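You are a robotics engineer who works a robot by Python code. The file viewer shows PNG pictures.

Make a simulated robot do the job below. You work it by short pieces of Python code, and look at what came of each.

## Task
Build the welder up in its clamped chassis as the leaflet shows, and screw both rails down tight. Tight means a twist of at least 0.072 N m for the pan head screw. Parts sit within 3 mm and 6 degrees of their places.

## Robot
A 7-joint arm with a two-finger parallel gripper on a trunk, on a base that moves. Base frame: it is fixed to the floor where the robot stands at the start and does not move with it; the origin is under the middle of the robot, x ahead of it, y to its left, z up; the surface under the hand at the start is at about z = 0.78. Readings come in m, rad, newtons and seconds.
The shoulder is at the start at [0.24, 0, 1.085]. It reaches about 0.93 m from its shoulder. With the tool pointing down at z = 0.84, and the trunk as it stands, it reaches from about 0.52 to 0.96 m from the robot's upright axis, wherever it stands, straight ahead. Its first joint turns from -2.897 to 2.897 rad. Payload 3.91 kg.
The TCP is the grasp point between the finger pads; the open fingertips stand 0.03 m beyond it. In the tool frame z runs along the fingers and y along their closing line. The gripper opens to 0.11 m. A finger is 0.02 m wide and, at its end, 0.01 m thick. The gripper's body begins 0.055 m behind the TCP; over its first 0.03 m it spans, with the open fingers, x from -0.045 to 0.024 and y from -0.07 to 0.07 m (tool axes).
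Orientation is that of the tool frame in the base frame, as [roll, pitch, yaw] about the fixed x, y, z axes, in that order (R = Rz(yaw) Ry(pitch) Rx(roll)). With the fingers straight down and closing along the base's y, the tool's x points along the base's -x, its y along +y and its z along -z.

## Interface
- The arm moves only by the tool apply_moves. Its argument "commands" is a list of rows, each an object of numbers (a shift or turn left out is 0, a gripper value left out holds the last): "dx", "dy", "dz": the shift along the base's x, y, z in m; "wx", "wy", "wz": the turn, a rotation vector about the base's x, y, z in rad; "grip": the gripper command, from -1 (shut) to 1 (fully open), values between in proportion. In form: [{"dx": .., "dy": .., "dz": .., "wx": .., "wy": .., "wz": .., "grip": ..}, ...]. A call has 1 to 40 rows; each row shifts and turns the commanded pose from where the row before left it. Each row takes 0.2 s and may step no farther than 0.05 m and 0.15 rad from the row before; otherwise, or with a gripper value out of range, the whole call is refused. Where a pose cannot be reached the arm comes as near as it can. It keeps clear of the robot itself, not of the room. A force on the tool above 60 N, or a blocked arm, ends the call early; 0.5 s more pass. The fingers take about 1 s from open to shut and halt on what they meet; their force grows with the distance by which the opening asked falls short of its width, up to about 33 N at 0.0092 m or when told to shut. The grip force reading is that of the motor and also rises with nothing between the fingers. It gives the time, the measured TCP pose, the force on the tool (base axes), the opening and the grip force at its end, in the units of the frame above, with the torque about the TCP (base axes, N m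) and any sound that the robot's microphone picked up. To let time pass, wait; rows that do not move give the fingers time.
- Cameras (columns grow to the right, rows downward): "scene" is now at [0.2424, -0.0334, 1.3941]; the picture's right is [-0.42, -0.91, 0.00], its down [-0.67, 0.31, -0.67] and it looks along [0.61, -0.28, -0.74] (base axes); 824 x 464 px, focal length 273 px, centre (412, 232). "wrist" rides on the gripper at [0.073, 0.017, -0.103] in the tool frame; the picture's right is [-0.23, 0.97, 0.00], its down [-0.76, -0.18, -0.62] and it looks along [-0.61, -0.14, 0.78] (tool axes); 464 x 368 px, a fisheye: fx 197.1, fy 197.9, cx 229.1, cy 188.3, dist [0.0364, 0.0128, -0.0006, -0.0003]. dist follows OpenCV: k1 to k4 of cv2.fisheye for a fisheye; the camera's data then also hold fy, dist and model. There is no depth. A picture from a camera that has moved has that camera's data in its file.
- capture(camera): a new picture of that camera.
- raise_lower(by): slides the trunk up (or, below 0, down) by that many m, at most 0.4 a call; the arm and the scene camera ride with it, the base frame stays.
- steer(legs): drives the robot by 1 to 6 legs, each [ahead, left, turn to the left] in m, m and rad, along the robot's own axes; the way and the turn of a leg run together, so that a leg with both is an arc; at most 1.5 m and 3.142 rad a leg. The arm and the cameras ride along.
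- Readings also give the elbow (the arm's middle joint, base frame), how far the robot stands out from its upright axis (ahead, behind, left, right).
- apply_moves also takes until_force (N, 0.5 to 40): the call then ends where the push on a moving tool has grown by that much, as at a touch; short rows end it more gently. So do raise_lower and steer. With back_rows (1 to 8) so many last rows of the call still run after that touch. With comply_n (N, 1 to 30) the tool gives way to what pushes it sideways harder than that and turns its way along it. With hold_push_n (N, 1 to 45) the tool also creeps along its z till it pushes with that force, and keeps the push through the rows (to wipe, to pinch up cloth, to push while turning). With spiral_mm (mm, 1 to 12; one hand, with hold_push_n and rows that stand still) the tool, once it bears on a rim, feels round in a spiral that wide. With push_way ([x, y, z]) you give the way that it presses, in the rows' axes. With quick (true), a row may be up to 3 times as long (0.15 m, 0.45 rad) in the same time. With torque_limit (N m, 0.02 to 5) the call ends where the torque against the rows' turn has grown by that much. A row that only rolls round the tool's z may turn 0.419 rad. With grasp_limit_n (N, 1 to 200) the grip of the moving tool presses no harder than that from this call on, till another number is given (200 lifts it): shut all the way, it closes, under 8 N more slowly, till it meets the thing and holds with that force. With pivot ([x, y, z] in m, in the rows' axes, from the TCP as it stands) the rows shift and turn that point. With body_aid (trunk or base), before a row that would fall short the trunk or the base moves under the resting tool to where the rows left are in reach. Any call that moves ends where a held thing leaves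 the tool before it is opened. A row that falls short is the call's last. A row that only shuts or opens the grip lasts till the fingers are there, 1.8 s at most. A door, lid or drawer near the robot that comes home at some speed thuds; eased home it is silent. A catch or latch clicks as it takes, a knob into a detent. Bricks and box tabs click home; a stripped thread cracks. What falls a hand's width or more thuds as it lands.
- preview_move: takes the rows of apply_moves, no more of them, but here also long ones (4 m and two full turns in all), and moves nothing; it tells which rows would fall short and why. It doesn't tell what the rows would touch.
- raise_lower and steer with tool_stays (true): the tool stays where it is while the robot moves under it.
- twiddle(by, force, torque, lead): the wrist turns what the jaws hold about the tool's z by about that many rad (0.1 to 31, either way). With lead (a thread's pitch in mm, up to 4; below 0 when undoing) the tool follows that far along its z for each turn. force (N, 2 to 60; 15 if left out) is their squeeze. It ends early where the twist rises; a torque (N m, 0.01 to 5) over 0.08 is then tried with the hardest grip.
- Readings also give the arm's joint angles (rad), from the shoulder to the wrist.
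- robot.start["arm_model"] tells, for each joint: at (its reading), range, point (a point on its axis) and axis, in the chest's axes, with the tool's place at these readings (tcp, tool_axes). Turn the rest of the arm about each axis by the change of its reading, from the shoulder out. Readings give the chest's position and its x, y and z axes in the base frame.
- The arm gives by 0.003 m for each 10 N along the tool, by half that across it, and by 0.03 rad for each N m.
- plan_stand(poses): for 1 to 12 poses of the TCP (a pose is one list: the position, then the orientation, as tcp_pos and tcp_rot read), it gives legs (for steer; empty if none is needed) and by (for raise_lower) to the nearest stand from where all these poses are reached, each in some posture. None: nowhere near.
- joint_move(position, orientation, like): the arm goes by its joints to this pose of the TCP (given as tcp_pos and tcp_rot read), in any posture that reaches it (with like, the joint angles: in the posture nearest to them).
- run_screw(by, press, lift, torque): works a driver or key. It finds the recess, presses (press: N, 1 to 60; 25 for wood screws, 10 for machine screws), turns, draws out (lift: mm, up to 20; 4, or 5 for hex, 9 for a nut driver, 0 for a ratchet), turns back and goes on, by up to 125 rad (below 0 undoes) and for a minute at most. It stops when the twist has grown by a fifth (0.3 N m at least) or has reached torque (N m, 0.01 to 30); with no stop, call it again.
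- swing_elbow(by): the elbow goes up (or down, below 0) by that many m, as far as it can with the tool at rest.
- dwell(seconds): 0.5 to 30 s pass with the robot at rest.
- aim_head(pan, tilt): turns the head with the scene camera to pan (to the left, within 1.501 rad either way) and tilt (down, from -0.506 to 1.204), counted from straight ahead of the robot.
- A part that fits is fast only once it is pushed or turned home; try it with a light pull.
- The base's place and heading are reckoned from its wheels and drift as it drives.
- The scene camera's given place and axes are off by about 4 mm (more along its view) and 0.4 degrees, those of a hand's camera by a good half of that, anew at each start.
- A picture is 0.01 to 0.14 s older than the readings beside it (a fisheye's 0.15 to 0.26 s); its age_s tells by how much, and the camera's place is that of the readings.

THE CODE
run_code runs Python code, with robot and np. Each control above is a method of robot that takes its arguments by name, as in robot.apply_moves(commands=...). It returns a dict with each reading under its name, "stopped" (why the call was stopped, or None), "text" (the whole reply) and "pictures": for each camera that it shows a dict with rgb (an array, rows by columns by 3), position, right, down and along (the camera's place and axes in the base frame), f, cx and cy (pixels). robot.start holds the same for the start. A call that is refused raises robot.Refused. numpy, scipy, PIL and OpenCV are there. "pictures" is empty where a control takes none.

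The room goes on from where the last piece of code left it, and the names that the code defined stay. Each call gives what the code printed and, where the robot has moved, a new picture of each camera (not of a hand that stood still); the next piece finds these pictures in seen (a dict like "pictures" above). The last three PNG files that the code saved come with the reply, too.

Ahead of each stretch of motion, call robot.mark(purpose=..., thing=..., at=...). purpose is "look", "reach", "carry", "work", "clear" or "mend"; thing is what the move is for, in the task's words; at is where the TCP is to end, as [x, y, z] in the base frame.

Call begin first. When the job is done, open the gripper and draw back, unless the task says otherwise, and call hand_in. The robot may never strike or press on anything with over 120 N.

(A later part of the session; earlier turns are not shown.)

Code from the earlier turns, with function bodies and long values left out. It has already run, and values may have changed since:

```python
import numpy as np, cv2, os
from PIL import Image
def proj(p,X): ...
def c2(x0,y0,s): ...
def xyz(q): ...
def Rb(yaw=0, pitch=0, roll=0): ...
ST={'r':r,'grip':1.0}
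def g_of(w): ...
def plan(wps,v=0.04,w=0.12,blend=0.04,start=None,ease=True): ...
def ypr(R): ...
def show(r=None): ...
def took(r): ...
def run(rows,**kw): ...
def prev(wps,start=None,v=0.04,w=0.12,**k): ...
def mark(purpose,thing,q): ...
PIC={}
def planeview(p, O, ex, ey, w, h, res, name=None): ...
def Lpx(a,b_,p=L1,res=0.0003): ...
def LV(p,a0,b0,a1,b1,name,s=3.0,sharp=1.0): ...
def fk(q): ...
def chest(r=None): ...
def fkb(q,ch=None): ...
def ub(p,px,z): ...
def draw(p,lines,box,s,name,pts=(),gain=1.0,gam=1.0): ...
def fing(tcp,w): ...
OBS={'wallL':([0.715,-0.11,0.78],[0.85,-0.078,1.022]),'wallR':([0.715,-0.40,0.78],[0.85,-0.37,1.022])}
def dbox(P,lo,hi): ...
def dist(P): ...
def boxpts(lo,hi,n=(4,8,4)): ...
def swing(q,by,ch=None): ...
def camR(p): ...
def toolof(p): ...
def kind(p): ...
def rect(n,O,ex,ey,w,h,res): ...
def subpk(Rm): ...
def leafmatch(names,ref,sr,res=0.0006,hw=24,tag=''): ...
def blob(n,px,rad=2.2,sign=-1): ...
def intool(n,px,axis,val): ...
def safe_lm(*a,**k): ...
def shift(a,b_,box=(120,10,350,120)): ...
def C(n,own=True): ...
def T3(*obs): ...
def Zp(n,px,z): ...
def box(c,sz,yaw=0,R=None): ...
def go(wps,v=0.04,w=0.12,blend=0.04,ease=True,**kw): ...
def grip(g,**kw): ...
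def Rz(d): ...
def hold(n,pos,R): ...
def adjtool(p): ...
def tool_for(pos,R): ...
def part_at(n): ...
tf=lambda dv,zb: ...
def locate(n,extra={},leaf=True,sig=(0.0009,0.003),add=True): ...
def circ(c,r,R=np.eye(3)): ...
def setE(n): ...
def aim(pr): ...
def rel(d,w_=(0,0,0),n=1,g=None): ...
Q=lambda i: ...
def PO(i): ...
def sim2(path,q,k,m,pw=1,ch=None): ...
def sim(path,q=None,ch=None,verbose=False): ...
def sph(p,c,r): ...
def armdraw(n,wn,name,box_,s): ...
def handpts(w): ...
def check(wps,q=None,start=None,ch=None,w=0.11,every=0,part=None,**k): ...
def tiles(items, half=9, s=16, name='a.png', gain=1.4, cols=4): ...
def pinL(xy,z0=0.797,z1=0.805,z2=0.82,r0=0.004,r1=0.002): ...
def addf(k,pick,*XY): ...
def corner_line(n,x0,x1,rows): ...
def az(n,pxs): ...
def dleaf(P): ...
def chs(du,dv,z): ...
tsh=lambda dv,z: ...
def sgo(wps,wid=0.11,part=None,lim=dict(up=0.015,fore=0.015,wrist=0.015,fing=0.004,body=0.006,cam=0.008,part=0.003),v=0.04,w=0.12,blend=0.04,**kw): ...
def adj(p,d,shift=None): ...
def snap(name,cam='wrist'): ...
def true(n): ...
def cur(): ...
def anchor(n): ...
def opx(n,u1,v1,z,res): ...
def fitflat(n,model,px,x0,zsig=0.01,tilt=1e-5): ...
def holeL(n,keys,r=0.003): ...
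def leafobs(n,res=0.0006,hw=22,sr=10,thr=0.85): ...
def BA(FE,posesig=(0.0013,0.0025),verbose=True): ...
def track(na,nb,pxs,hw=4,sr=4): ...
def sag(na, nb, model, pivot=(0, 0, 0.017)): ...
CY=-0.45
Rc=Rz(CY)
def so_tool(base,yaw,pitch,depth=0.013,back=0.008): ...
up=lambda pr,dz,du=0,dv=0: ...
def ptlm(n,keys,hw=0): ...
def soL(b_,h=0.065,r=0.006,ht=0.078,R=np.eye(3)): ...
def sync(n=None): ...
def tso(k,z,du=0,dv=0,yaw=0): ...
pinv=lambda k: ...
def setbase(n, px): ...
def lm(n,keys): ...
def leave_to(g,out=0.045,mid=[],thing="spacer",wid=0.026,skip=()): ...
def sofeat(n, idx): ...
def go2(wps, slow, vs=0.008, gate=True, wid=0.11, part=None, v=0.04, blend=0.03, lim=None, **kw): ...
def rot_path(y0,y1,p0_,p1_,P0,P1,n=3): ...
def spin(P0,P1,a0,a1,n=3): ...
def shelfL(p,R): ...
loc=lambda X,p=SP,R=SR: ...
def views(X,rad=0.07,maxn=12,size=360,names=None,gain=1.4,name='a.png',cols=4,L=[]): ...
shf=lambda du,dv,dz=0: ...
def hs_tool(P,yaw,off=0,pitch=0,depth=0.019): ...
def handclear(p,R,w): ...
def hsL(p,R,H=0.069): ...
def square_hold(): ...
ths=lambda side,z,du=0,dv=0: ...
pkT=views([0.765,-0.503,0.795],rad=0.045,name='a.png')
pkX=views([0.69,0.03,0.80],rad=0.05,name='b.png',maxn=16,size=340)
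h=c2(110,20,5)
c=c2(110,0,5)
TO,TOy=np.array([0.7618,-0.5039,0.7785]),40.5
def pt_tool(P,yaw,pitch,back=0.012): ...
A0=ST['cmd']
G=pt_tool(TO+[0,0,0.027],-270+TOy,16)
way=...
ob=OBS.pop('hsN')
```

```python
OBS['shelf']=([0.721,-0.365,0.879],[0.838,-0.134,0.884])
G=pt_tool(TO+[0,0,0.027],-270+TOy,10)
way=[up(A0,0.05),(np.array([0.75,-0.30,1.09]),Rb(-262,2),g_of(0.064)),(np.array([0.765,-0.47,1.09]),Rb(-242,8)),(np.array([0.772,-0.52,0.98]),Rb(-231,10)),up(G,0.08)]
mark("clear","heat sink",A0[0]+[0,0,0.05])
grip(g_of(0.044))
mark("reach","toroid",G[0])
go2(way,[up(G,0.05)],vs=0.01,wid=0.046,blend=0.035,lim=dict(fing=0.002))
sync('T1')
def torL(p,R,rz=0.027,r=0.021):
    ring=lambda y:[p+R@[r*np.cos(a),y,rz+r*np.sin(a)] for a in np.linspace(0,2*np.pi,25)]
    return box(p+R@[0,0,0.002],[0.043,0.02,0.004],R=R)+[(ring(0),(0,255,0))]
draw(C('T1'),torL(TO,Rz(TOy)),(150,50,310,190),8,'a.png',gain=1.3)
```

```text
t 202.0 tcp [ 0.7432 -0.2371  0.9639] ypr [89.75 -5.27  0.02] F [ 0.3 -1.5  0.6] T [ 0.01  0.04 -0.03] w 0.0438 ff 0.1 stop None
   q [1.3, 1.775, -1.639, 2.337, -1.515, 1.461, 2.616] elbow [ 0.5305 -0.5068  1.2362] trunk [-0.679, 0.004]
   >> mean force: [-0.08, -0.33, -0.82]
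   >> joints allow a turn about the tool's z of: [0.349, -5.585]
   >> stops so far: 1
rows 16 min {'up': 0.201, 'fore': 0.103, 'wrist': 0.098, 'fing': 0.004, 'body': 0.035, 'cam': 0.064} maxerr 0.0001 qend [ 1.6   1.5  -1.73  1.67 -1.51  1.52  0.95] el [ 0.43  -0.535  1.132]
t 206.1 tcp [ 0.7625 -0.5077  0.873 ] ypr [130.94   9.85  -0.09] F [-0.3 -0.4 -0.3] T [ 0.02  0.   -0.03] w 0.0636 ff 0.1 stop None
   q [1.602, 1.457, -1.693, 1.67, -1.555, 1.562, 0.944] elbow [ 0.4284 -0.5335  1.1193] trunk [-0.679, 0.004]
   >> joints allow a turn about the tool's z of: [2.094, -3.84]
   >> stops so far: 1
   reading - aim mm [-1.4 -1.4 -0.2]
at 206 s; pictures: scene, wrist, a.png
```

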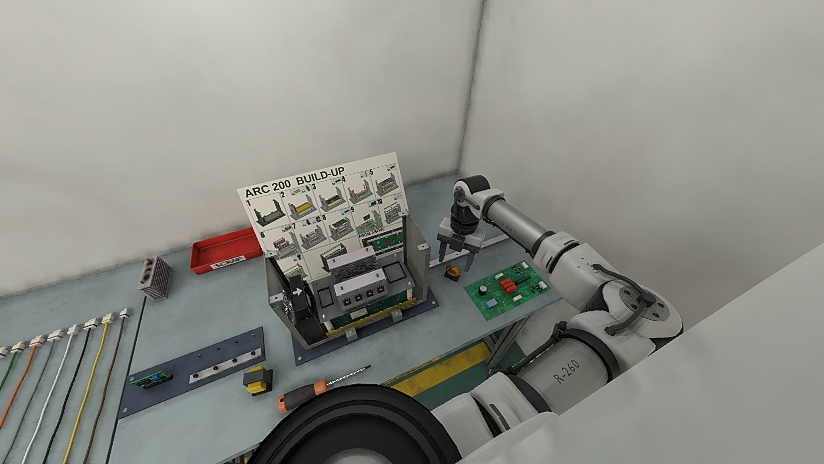

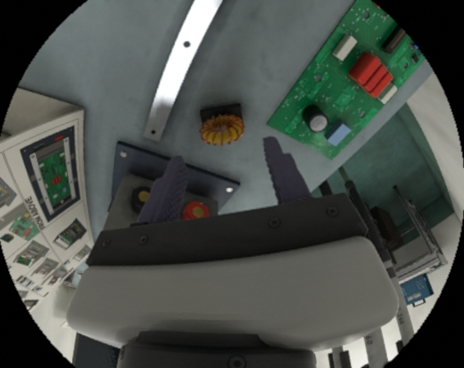

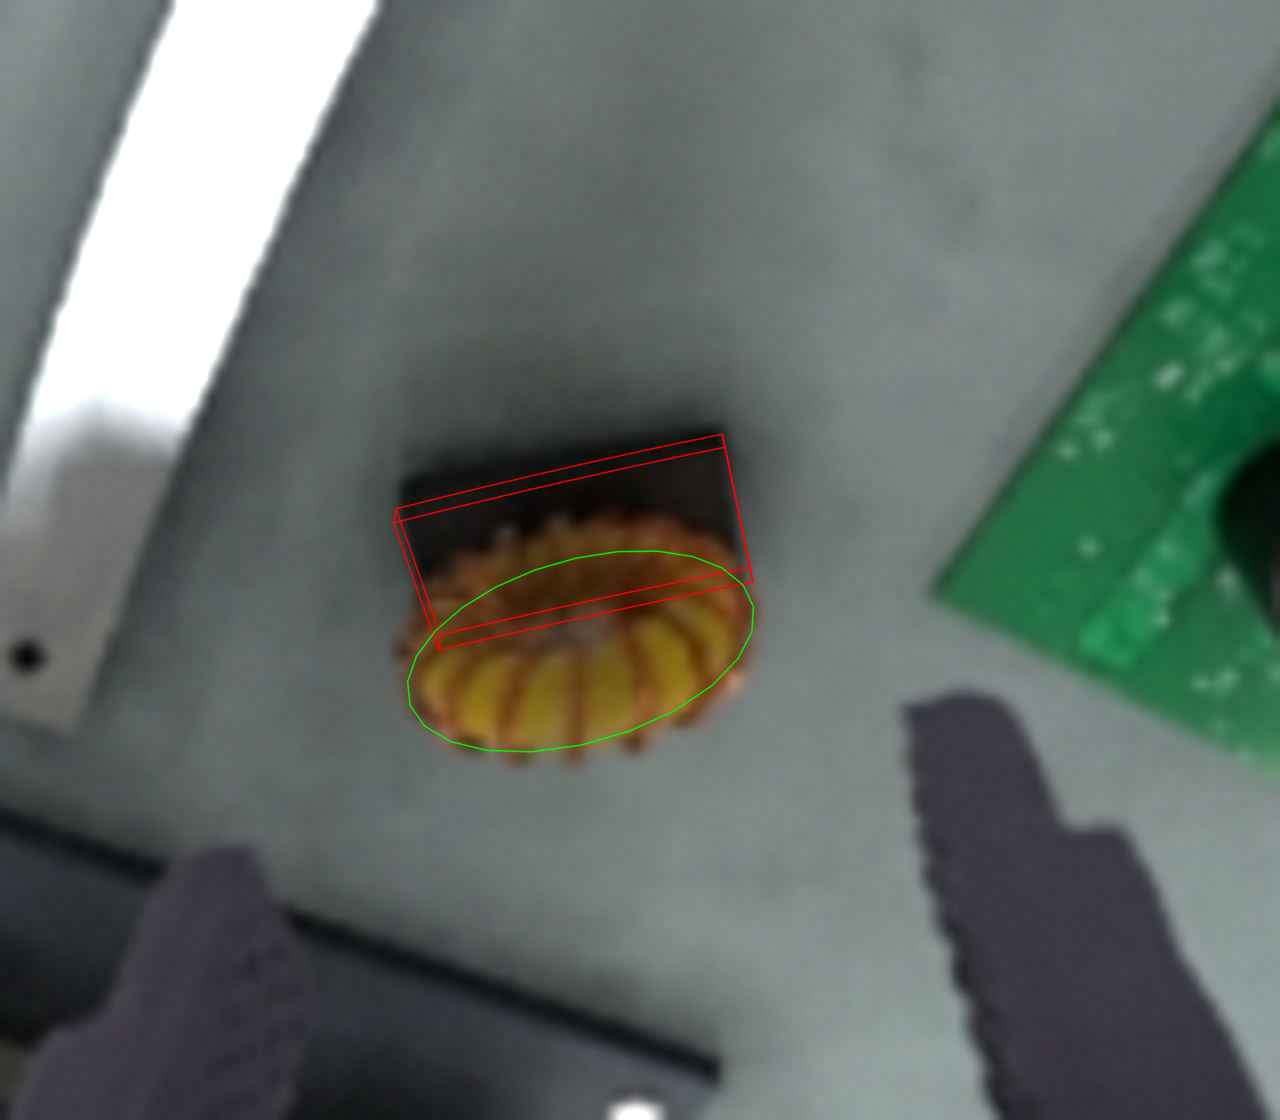

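```python
c=c2(150,50,8)
ex=lm('T1',['jigRN','jigRF']); print(ex)
locate('T1',ex,add=False)
a_,b_=Zp('T1',c(402,479),0.7785),Zp('T1',c(727,425),0.7785); d=a_-b_; print(a_,b_,np.linalg.norm(d),np.degrees(np.arctan2(d[1],d[0])))
print(Zp('T1',c(578,640),0.8055))
TOy=np.degrees(np.arctan2(d[1],d[0])); TO=(a_+b_)/2+Rz(TOy)@[0,0.0105,0]; print(TO)
ims=[draw(C(n),torL(TO,Rz(TOy)),(lambda m:(max(int(m[0])-30,0),int(m[1])-30,max(int(m[0])-30,0)+60,int(m[1])+30))(proj(C(n),xyz(TO+[0,0,0.02]))),10,None,gain=1.6) for n in ('T1','E1','H1','B1')]
Image.fromarray(np.vstack([np.hstack(ims[:2]),np.hstack(ims[2:])])).save('a.png')
```

```text
{'jigRN': (np.float64(228.86308703691702), np.float64(189.41432352918426)), 'jigRF': (np.float64(122.9191343887968), np.float64(154.22010199899108))}
T1 leaf 13 rms 0.16 {'jigRN': [0.16, -0.4], 'jigRF': [0.12, 0.07]}
   tool [ 0.763  -0.5082  0.8737] [130.91  10.16  -0.15] corr mm [-2.7 -1.4 -0.7] deg [ 0.22 -0.05 -0.01] ('true-aim mm', array([-0.9, -1.9,  0.5]), array([ 0.22, -0.01,  0.38]))
[ 0.785  -0.5026  0.7785] [ 0.7514 -0.5278  0.7785] 0.042001892254906414 36.818255454853364
[ 0.7613 -0.5051  0.8055]
[ 0.7619 -0.5068  0.7785]
at 206 s; pictures: a.png
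```

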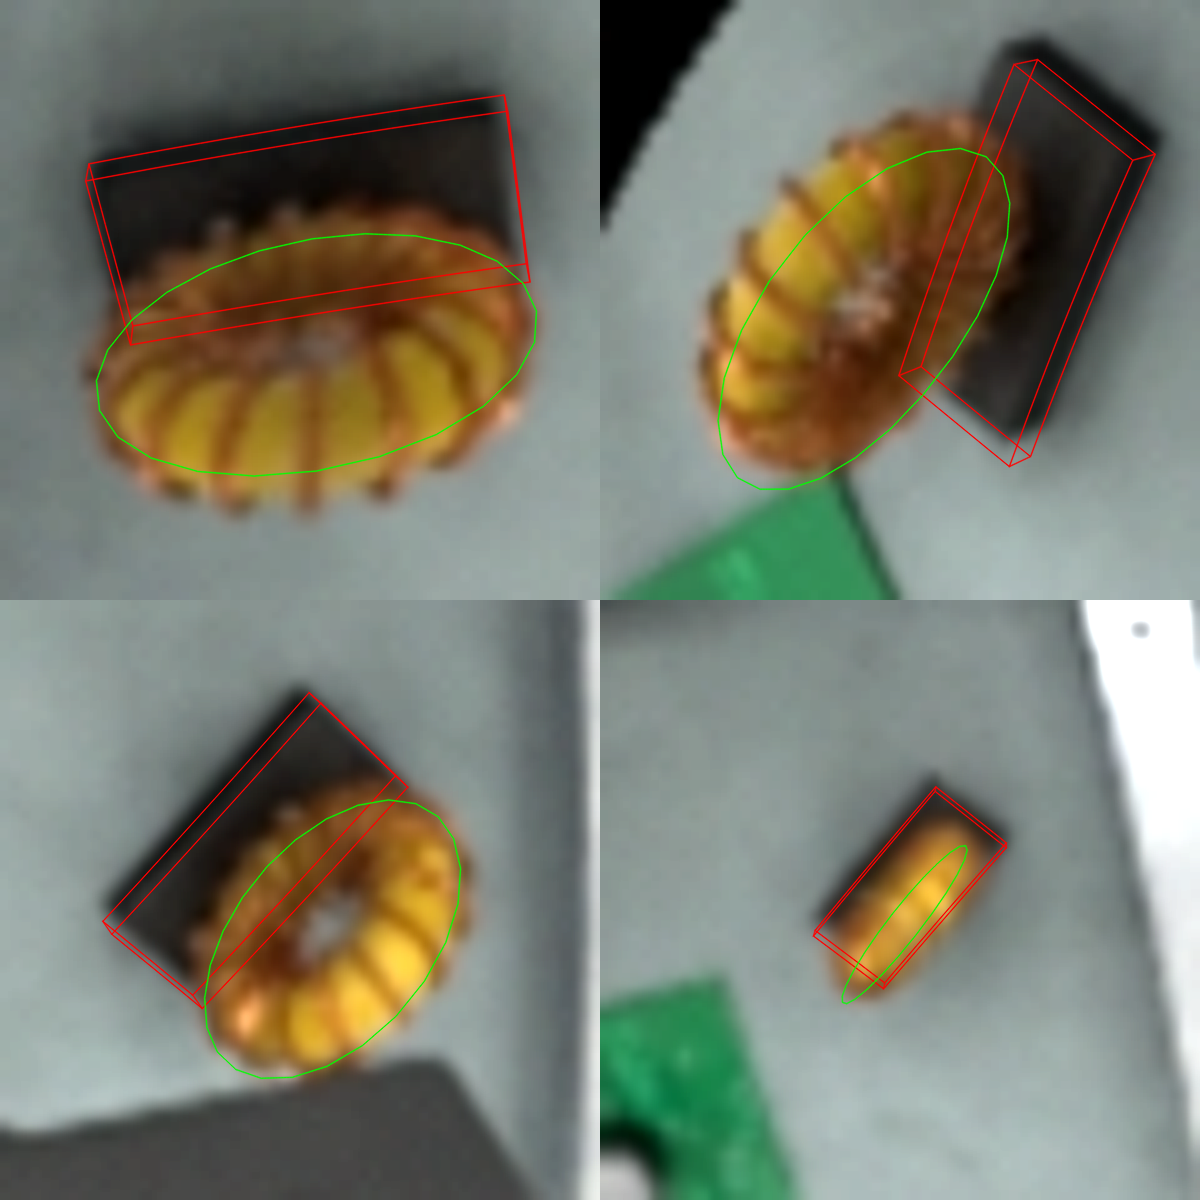

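```python
TO=np.array([0.7616,-0.5060,0.7785]); TOy=37.3
G=pt_tool(TO+[0,0,0.027],-270+TOy,10); anchor('T1')
sgo([up(G,0.03),G],wid=0.064,v=0.01,blend=0.004)
sync('T2'); locate('T2',lm('T2',['jigRF']),add=False)
tp,tR=true('T2')
draw(C('T2'),torL(TO,Rz(TOy)),(150,70,310,210),8,'a.png',gain=1.5,pts=[tp+tR@[0,0,0.018]])
print(tR.T@(TO+[0,0,0.027]-tp))
```

```text
rows 7 min {'up': 0.204, 'fore': 0.098, 'wrist': 0.093, 'fing': 0.068, 'body': 0.038, 'cam': 0.147} maxerr 0.0001 qend [ 1.59  1.39 -1.76  1.62 -1.62  1.49  0.98] el [ 0.43  -0.529  1.094]
t 207.9 tcp [ 0.7643 -0.5072  0.8212] ypr [127.45   9.8    0.21] F [ 0.  -0.1  0. ] T [-0.01  0.03 -0.02] w 0.0636 ff 0.1 stop None
   q [1.588, 1.395, -1.761, 1.625, -1.616, 1.491, 0.983] elbow [ 0.4322 -0.5309  1.0941] trunk [-0.679, 0.004]
   >> joints allow a turn about the tool's z of: [1.92, -3.84]
   >> stops so far: 1
   reading - aim mm [ 0.8  1.3 -2. ] deg [-0.28  0.04  0.18]
Traceback (most recent call last):
  File "code130", line 4, in <module>
    sync('T2'); locate('T2',lm('T2',['jigRF']),add=False)
                ~~~~~~^^^^^^^^^^^^^^^^^^^^^^^^^^^^^^^^^^^
  File "code31", line 17, in locate
    ks=list(ob); X=xyz(np.array([PX[k] for k in ks])); px=np.array([ob[k] for k in ks]); sg=np.array([0.25*max(1,np.sqrt(nl/10)) if k.startswith('leaf') else 0.25 for k in ks])
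                   ~~~^^^^^^^^^^^^^^^^^^^^^^^^^^^^^^^
  File "code6", line 7, in xyz
    def xyz(q): q=np.asarray(q,float); return q[...,0:1]*U+q[...,1:2]*V+q[...,2:3]*Z
                                              ~~~~~~~~~~^~
ValueError: operands could not be broadcast together with shapes (0,) (3,)
at 208 s; pictures: scene, wrist
```

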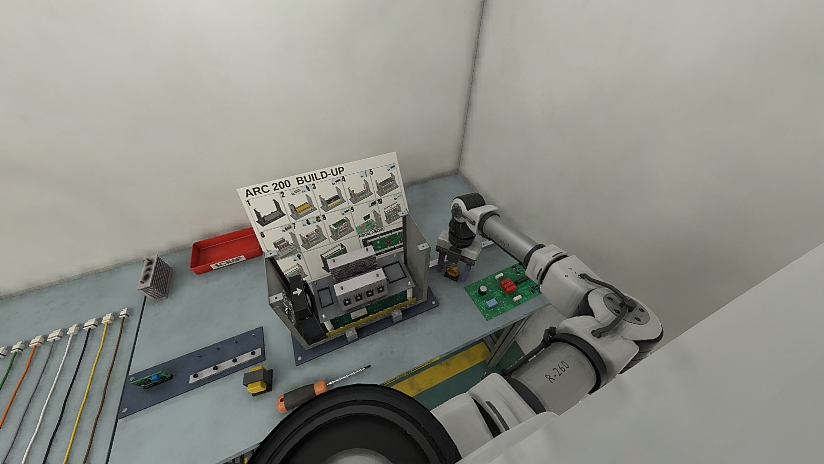

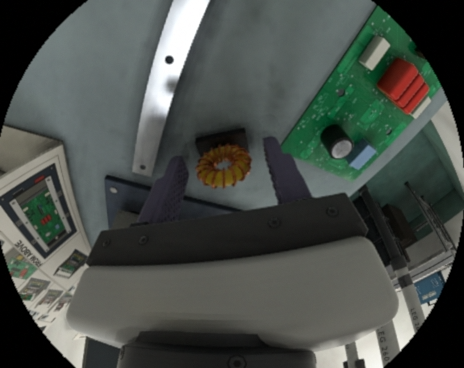

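```python
PIC['T2']['dpose']=np.zeros(6)
tp,tR=true('T2')
draw(C('T2'),torL(TO,Rz(TOy)),(150,90,310,230),8,'a.png',gain=1.8,pts=[tp+tR@[0,0,0.018]])
print(tp,tR.T@(TO+[0,0,0.027]-tp))
```

```text
[ 0.7642 -0.5076  0.8225] [0.0002 0.001  0.0172]
at 208 s; pictures: a.png
```

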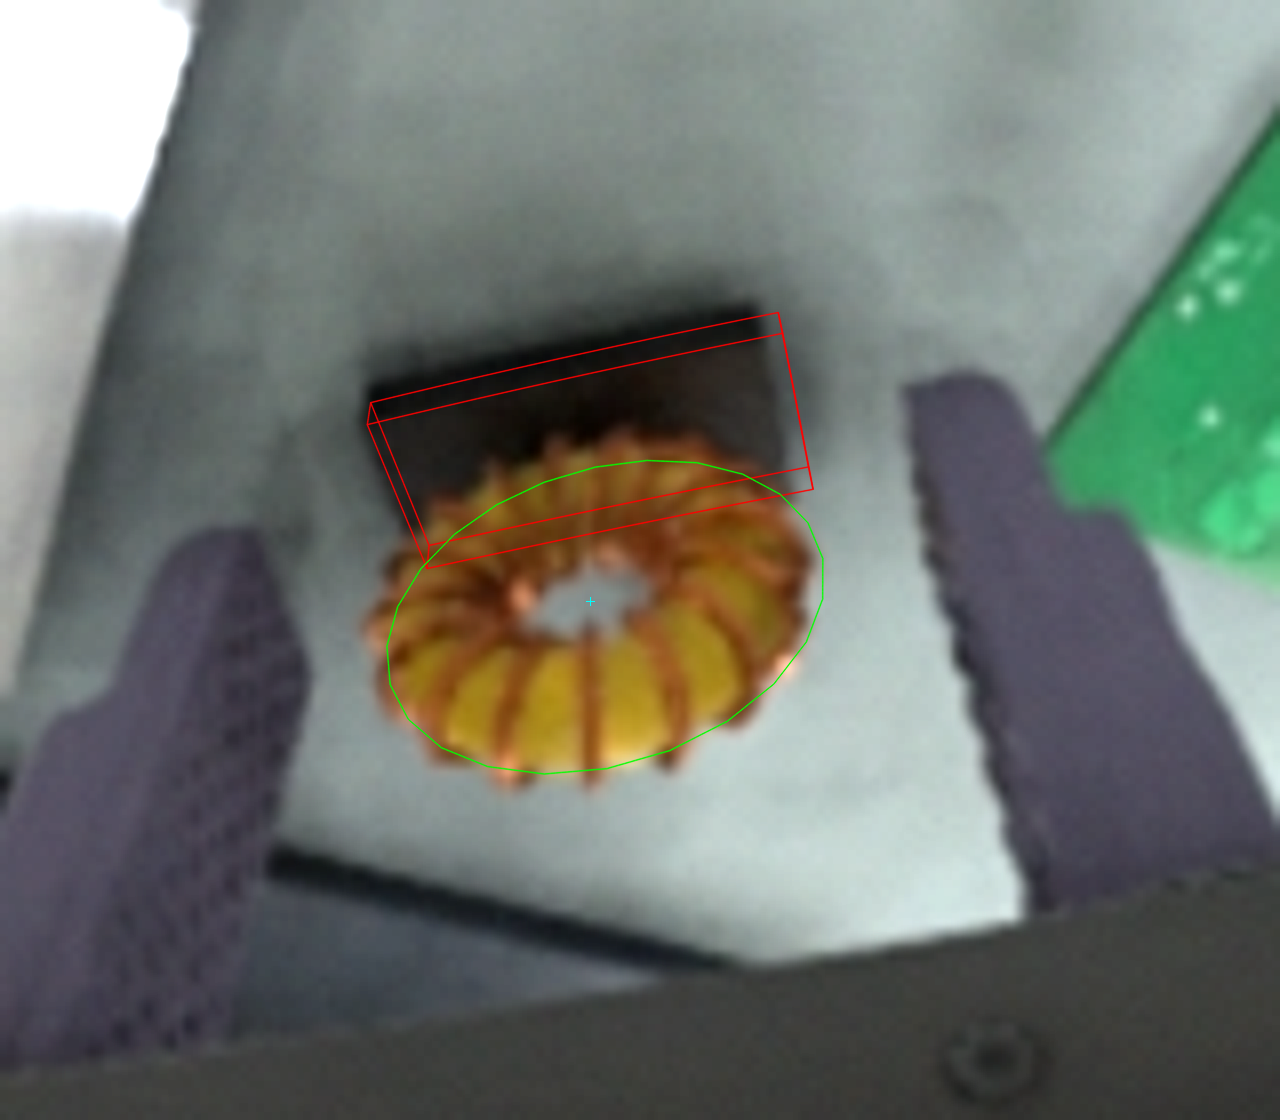

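```python
grip(-1,grasp_limit_n=18)
sync('T3')
tp,tR=true('T3')
draw(C('T3'),torL(TO,Rz(TOy)),(150,90,310,230),8,'a.png',gain=1.8,pts=[tp+tR@[0,0,0.018]])
```

```text
t 209.6 tcp [ 0.7641 -0.5077  0.8214] ypr [127.22   9.57   0.15] F [-0.1  0.4  0.3] T [ 0.02  0.05 -0.02] w 0.0413 ff 16.0 stop None
   q [1.592, 1.395, -1.761, 1.628, -1.618, 1.487, 0.986] elbow [ 0.4306 -0.5307  1.097 ] trunk [-0.679, 0.004]
   >> mean force: [0.09, -0.05, 0.01]
   >> joints allow a turn about the tool's z of: [1.92, -3.84]
   >> stops so far: 1
at 210 s; pictures: scene, wrist, a.png
```

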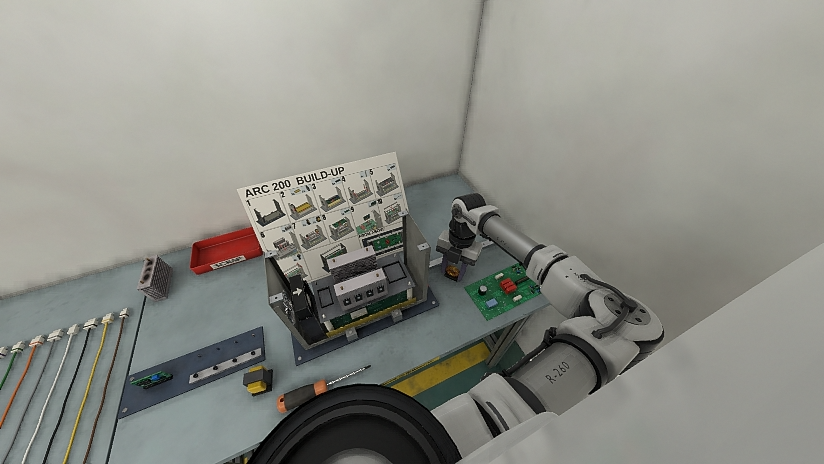

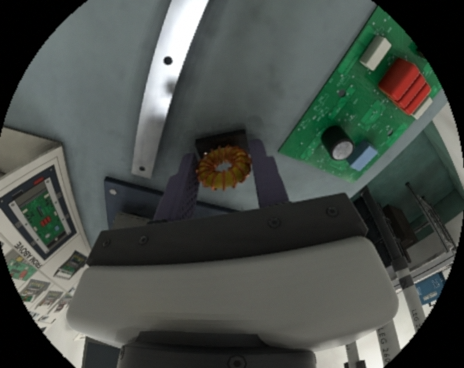

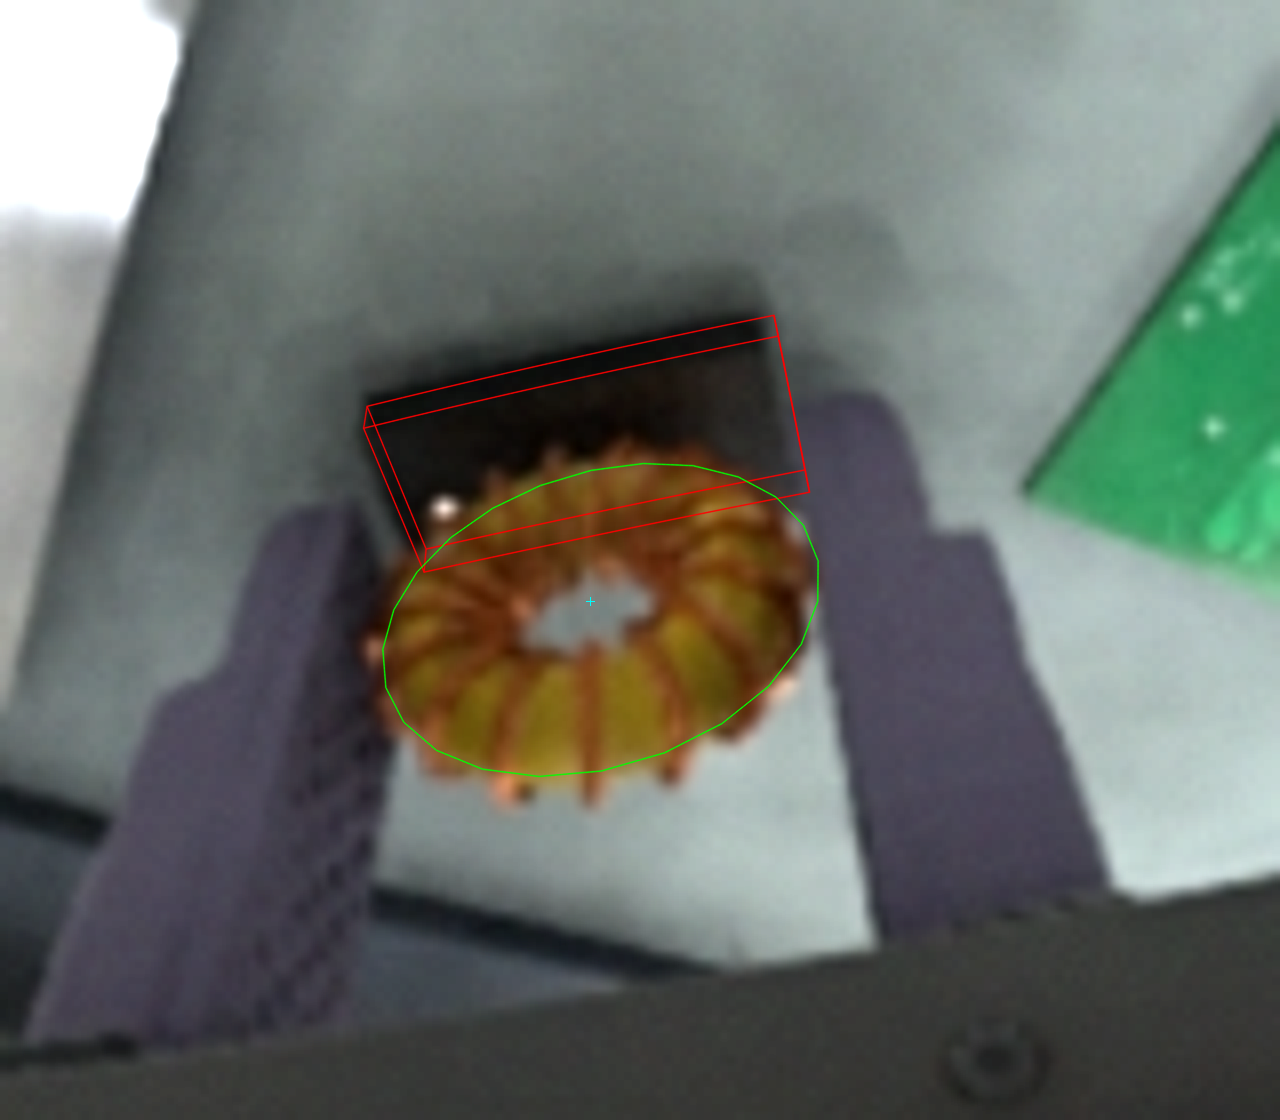

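```python
c=c2(150,90,8)
a_,b_=Zp('T3',c(365,395),0.7785),Zp('T3',c(761,312),0.7785); d=a_-b_; yw=np.degrees(np.arctan2(d[1],d[0])); print(np.linalg.norm(d),yw)
rc=Zp('T3',c(590,611),0.8055); print('ring centre from the front edge',Rz(yw).T@(rc-(a_+b_)/2))
hold('T3',(a_+b_)/2+Rz(yw)@[0,0.0115,0],Rz(yw)); anchor('T3'); A0=ST['cmd']; print(ST['held'][0])
TOP=np.r_[boxpts([-0.021,-0.011,0],[0.021,0.011,0.005],(4,3,2)),boxpts([-0.021,-0.009,0.005],[0.021,0.009,0.048],(4,2,4))]
tto=lambda z,du=0,dv=0:tool_for(shf(0.0005+du,0.0922+dv)*[1,1,0]+[0,0,z],Rc)
mark("carry","toroid",tto(0.882)[0])
way=[up(A0,0.04),tool_for([0.765,-0.495,1.02],Rz(30)),tool_for([0.772,-0.44,1.065],Rz(22)),tool_for([0.778,-0.33,1.06],Rz(10)),tto(1.0,dv=-0.03),tto(0.965,dv=0.0),tto(0.925)]
go2(way,[tto(0.90)],vs=0.008,wid=0.042,part=TOP,blend=0.02,v=0.035)
sync('T4'); locate('T4',{},add=False); pp,pR=part_at('T4'); print(pp,ypr(pR),shf(0.0005,0.0922))
frS=box(shf(0.0005,0.0922,0.003),[0.048,0.026,0.006],R=Rc)
draw(C('T4'),torL(pp,pR)+[(L,(0,128,255)) for L in frS],(150,70,310,210),8,'a.png',gain=1.8)
```

```text
0.041550439923257826 36.314968883911384
ring centre from the front edge [0.     0.0116 0.027 ]
[ 0.0041 -0.0002  0.0438]
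rows 22 min {'up': 0.189, 'fore': 0.097, 'wrist': 0.092, 'fing': 0.011, 'body': 0.021, 'cam': 0.056, 'part': 0.015} maxerr 0.0000 qend [ 1.16  1.73 -1.71  2.22 -1.43  1.22  2.6 ] el [ 0.579 -0.485  1.219]
t 215.0 tcp [ 0.7814 -0.16    0.9431] ypr [90.44  9.8   0.15] F [ 0.3  0.2 -1.1] T [ 0.    0.   -0.05] w 0.0413 ff 15.8 stop None
   q [1.145, 1.801, -1.737, 2.217, -1.388, 1.157, 2.585] elbow [ 0.578  -0.4801  1.2417] trunk [-0.679, 0.004]
   >> joints allow a turn about the tool's z of: [0.524, -5.585]
   >> stops so far: 1
   reading - aim mm [ 0.3  0.5 -0.8]
T4 leaf 27 rms 0.14 {}
   tool [ 0.7817 -0.1593  0.9458] [90.42 10.14 -0.07] corr mm [-1.5  0.7  0.9] deg [ 0.25 -0.16 -0.04] ('true-aim mm', array([0.6, 1.2, 1.9]), array([ 0.46, -0.17, -0.04]))
[ 0.7819 -0.1557  0.9019] [179.5112  -0.171  179.5338] [ 0.7811 -0.1572  0.8818]
at 215 s; pictures: scene, wrist, a.png
```

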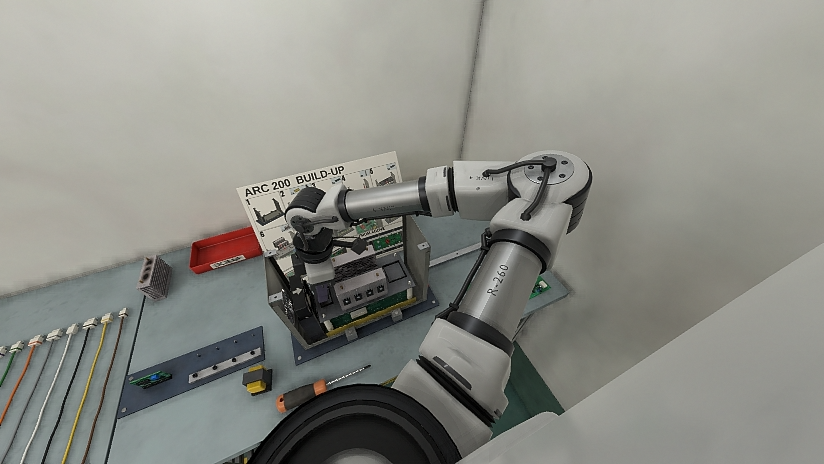

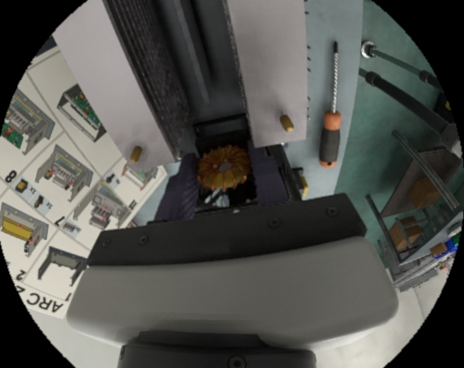

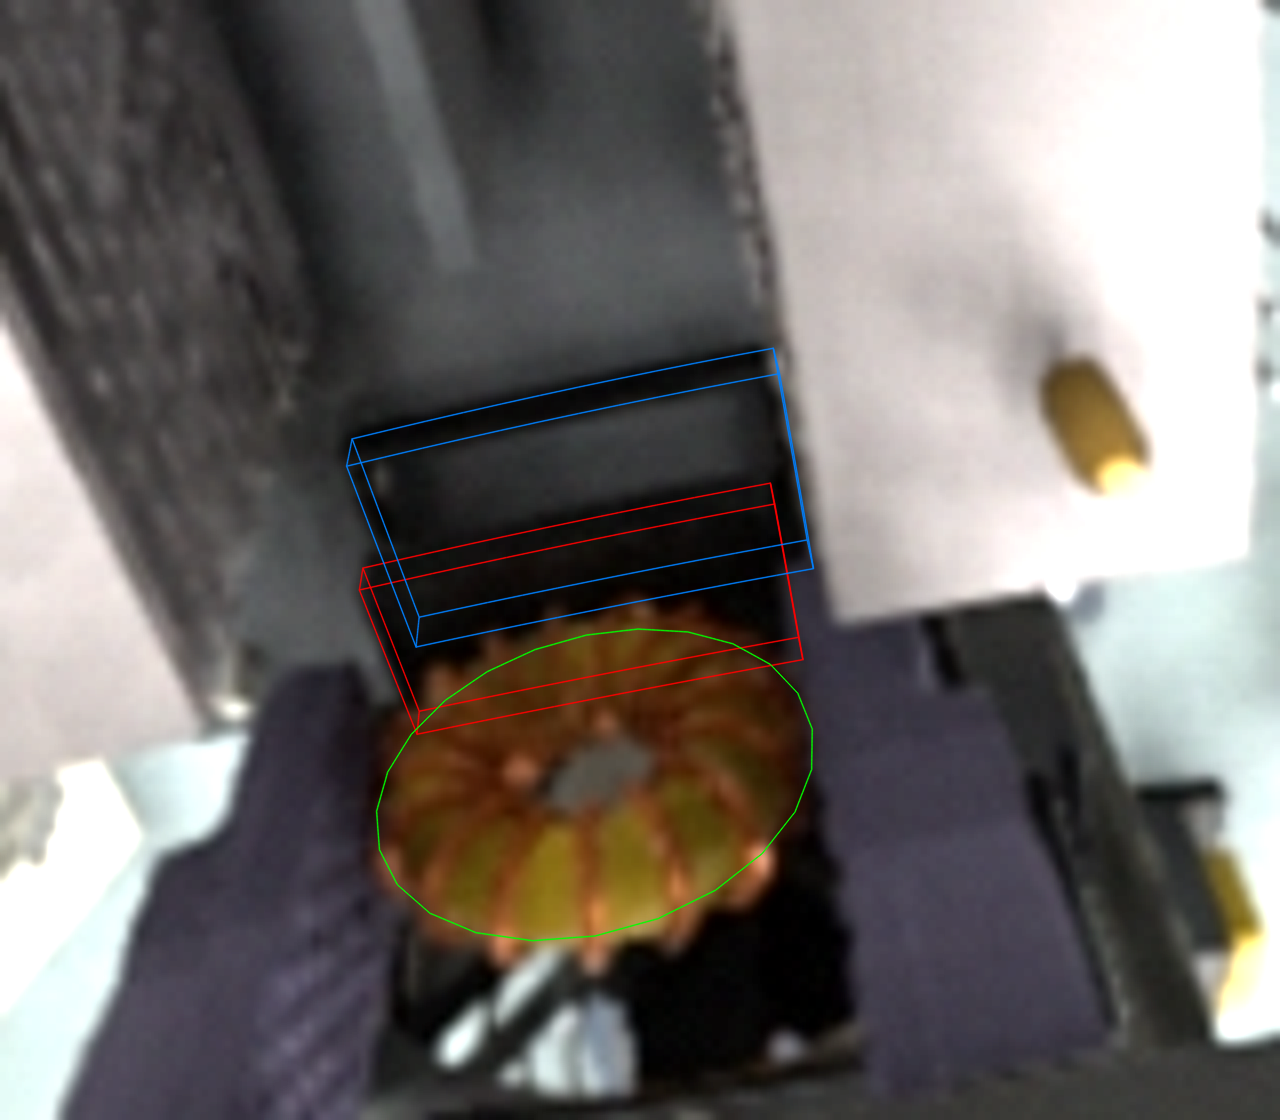

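```python
anchor('T4')
r=go([tto(0.893,du=-0.0002),tto(0.876,du=-0.0002)],v=0.003,blend=0.0005,ease=False,until_force=4.5); ST['cmd']=None
sync('T5'); locate('T5',{},add=False); pp,pR=part_at('T5'); print(pp,ypr(pR),shf(0.0005,0.0922))
draw(C('T5'),torL(pp,pR)+[(L,(0,128,255)) for L in frS],(150,70,310,210),8,'a.png',gain=2.2)
draw(C('T5'),[],(150,70,310,210),8,'b.png',gain=3)
```

```text
t 216.7 tcp [ 0.7805 -0.1616  0.9313] ypr [90.32  9.34  0.38] F [-0.1  1.7 -1.1] T [ 0.07 -0.03 -0.01] w 0.0413 ff 16.4 stop stopped in row 6: the force on the tool changed by as much as was asked; the commanded pose now lies on the row's line, as far along as the tool got
   q [1.136, 1.792, -1.766, 2.215, -1.412, 1.145, 2.592] elbow [ 0.5809 -0.4744  1.2361] trunk [-0.678, 0.005]
   >> joints allow a turn about the tool's z of: [0.524, -5.585]
   >> stops so far: 1
   >> stopped in row 6: the force on the tool changed by as much as was asked; the commanded pose now lies on the row's line, as far along as the tool got
T5 leaf 17 rms 0.09 {}
   tool [ 0.7812 -0.1605  0.9326] [90.3   9.66  0.38] corr mm [-1.7  1.   0.1] deg [ 0.24 -0.07 -0.02] 
[ 0.781  -0.1572  0.8887] [ 179.4687    0.2691 -179.978 ] [ 0.7811 -0.1572  0.8818]
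at 217 s; pictures: scene, wrist, a.png, b.png
```

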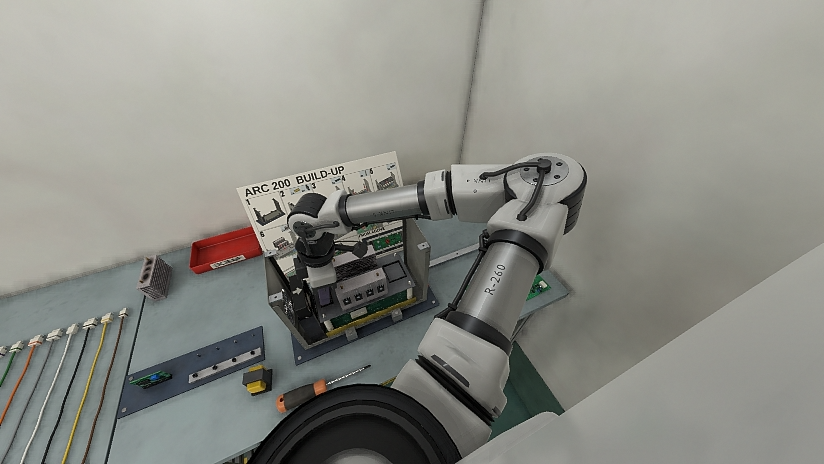

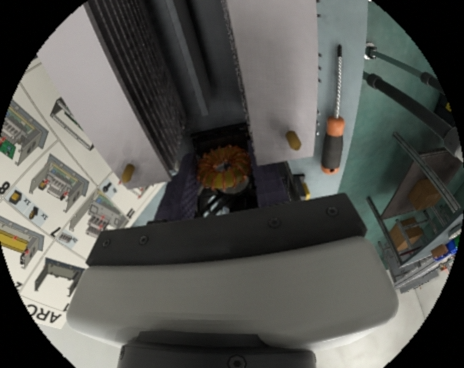

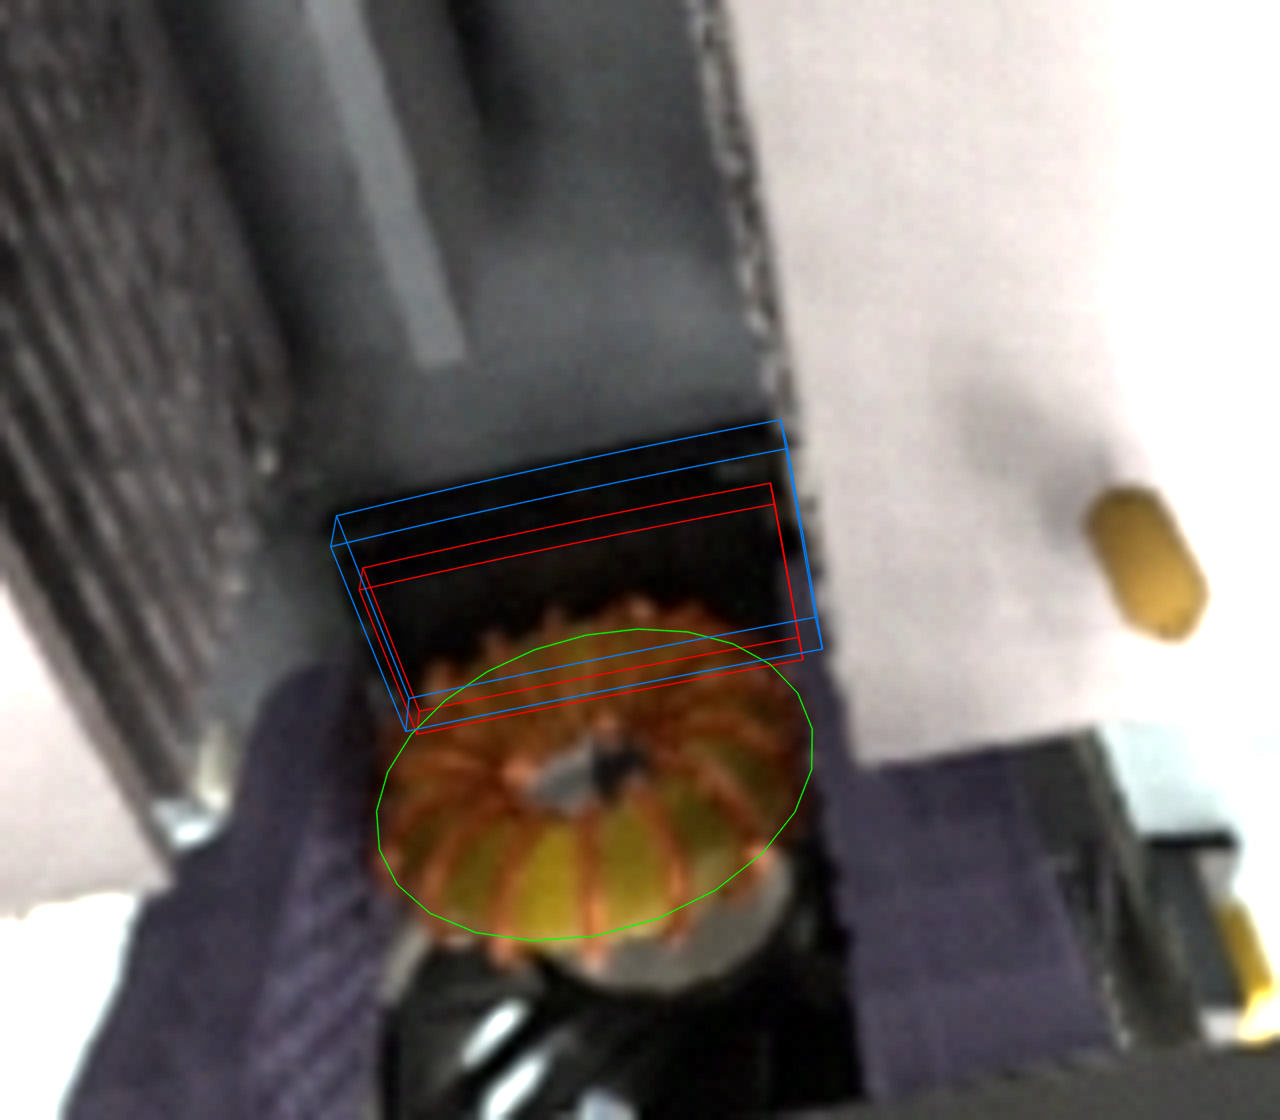

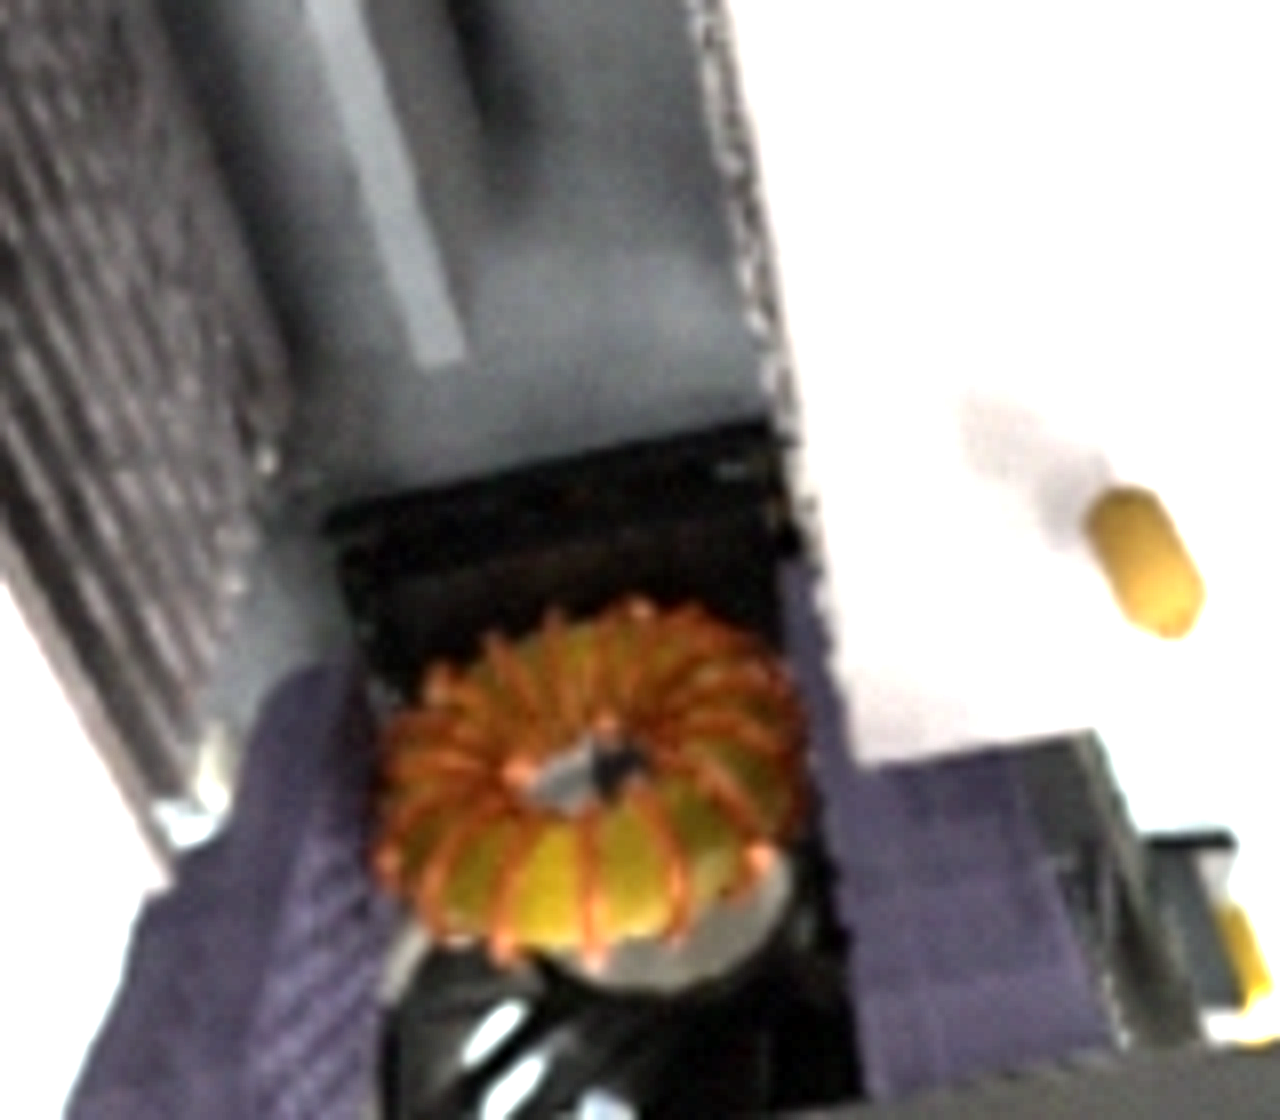

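```python
anchor('T5')
r=go([tto(0.8892,du=-0.0002,dv=0.0011),tto(0.876,du=-0.0002,dv=0.0011)],v=0.002,blend=0.0002,ease=False,until_force=4.5); ST['cmd']=None
sync('T6'); locate('T6',{},add=False); pp,pR=part_at('T6'); print(pp,ypr(pR),shf(0.0005,0.0922))
draw(C('T6'),[],(150,70,310,210),8,'b.png',gain=3)
```

```text
t 218.5 tcp [ 0.7801 -0.1613  0.9272] ypr [90.38  9.17  0.03] F [ 0.5 -0.5  0.7] T [0.   0.05 0.03] w 0.0413 ff 16.2 stop stopped in row 6: the force on the tool changed by as much as was asked; the commanded pose now lies on the row's line, as far along as the tool got
   q [1.133, 1.791, -1.778, 2.22, -1.431, 1.136, 2.602] elbow [ 0.5862 -0.4786  1.2328] trunk [-0.678, 0.005]
   >> joints allow a turn about the tool's z of: [0.524, -5.585]
   >> stops so far: 1
   >> stopped in row 6: the force on the tool changed by as much as was asked; the commanded pose now lies on the row's line, as far along as the tool got
T6 leaf 17 rms 0.10 {}
   tool [ 0.7804 -0.1603  0.9284] [90.35  9.4  -0.04] corr mm [-1.6  0.3 -0. ] deg [ 0.14 -0.08 -0.06] 
[ 0.7805 -0.1572  0.8845] [ 179.4474   -0.1506 -179.7275] [ 0.7811 -0.1572  0.8818]
at 218 s; pictures: scene, wrist, b.png
```

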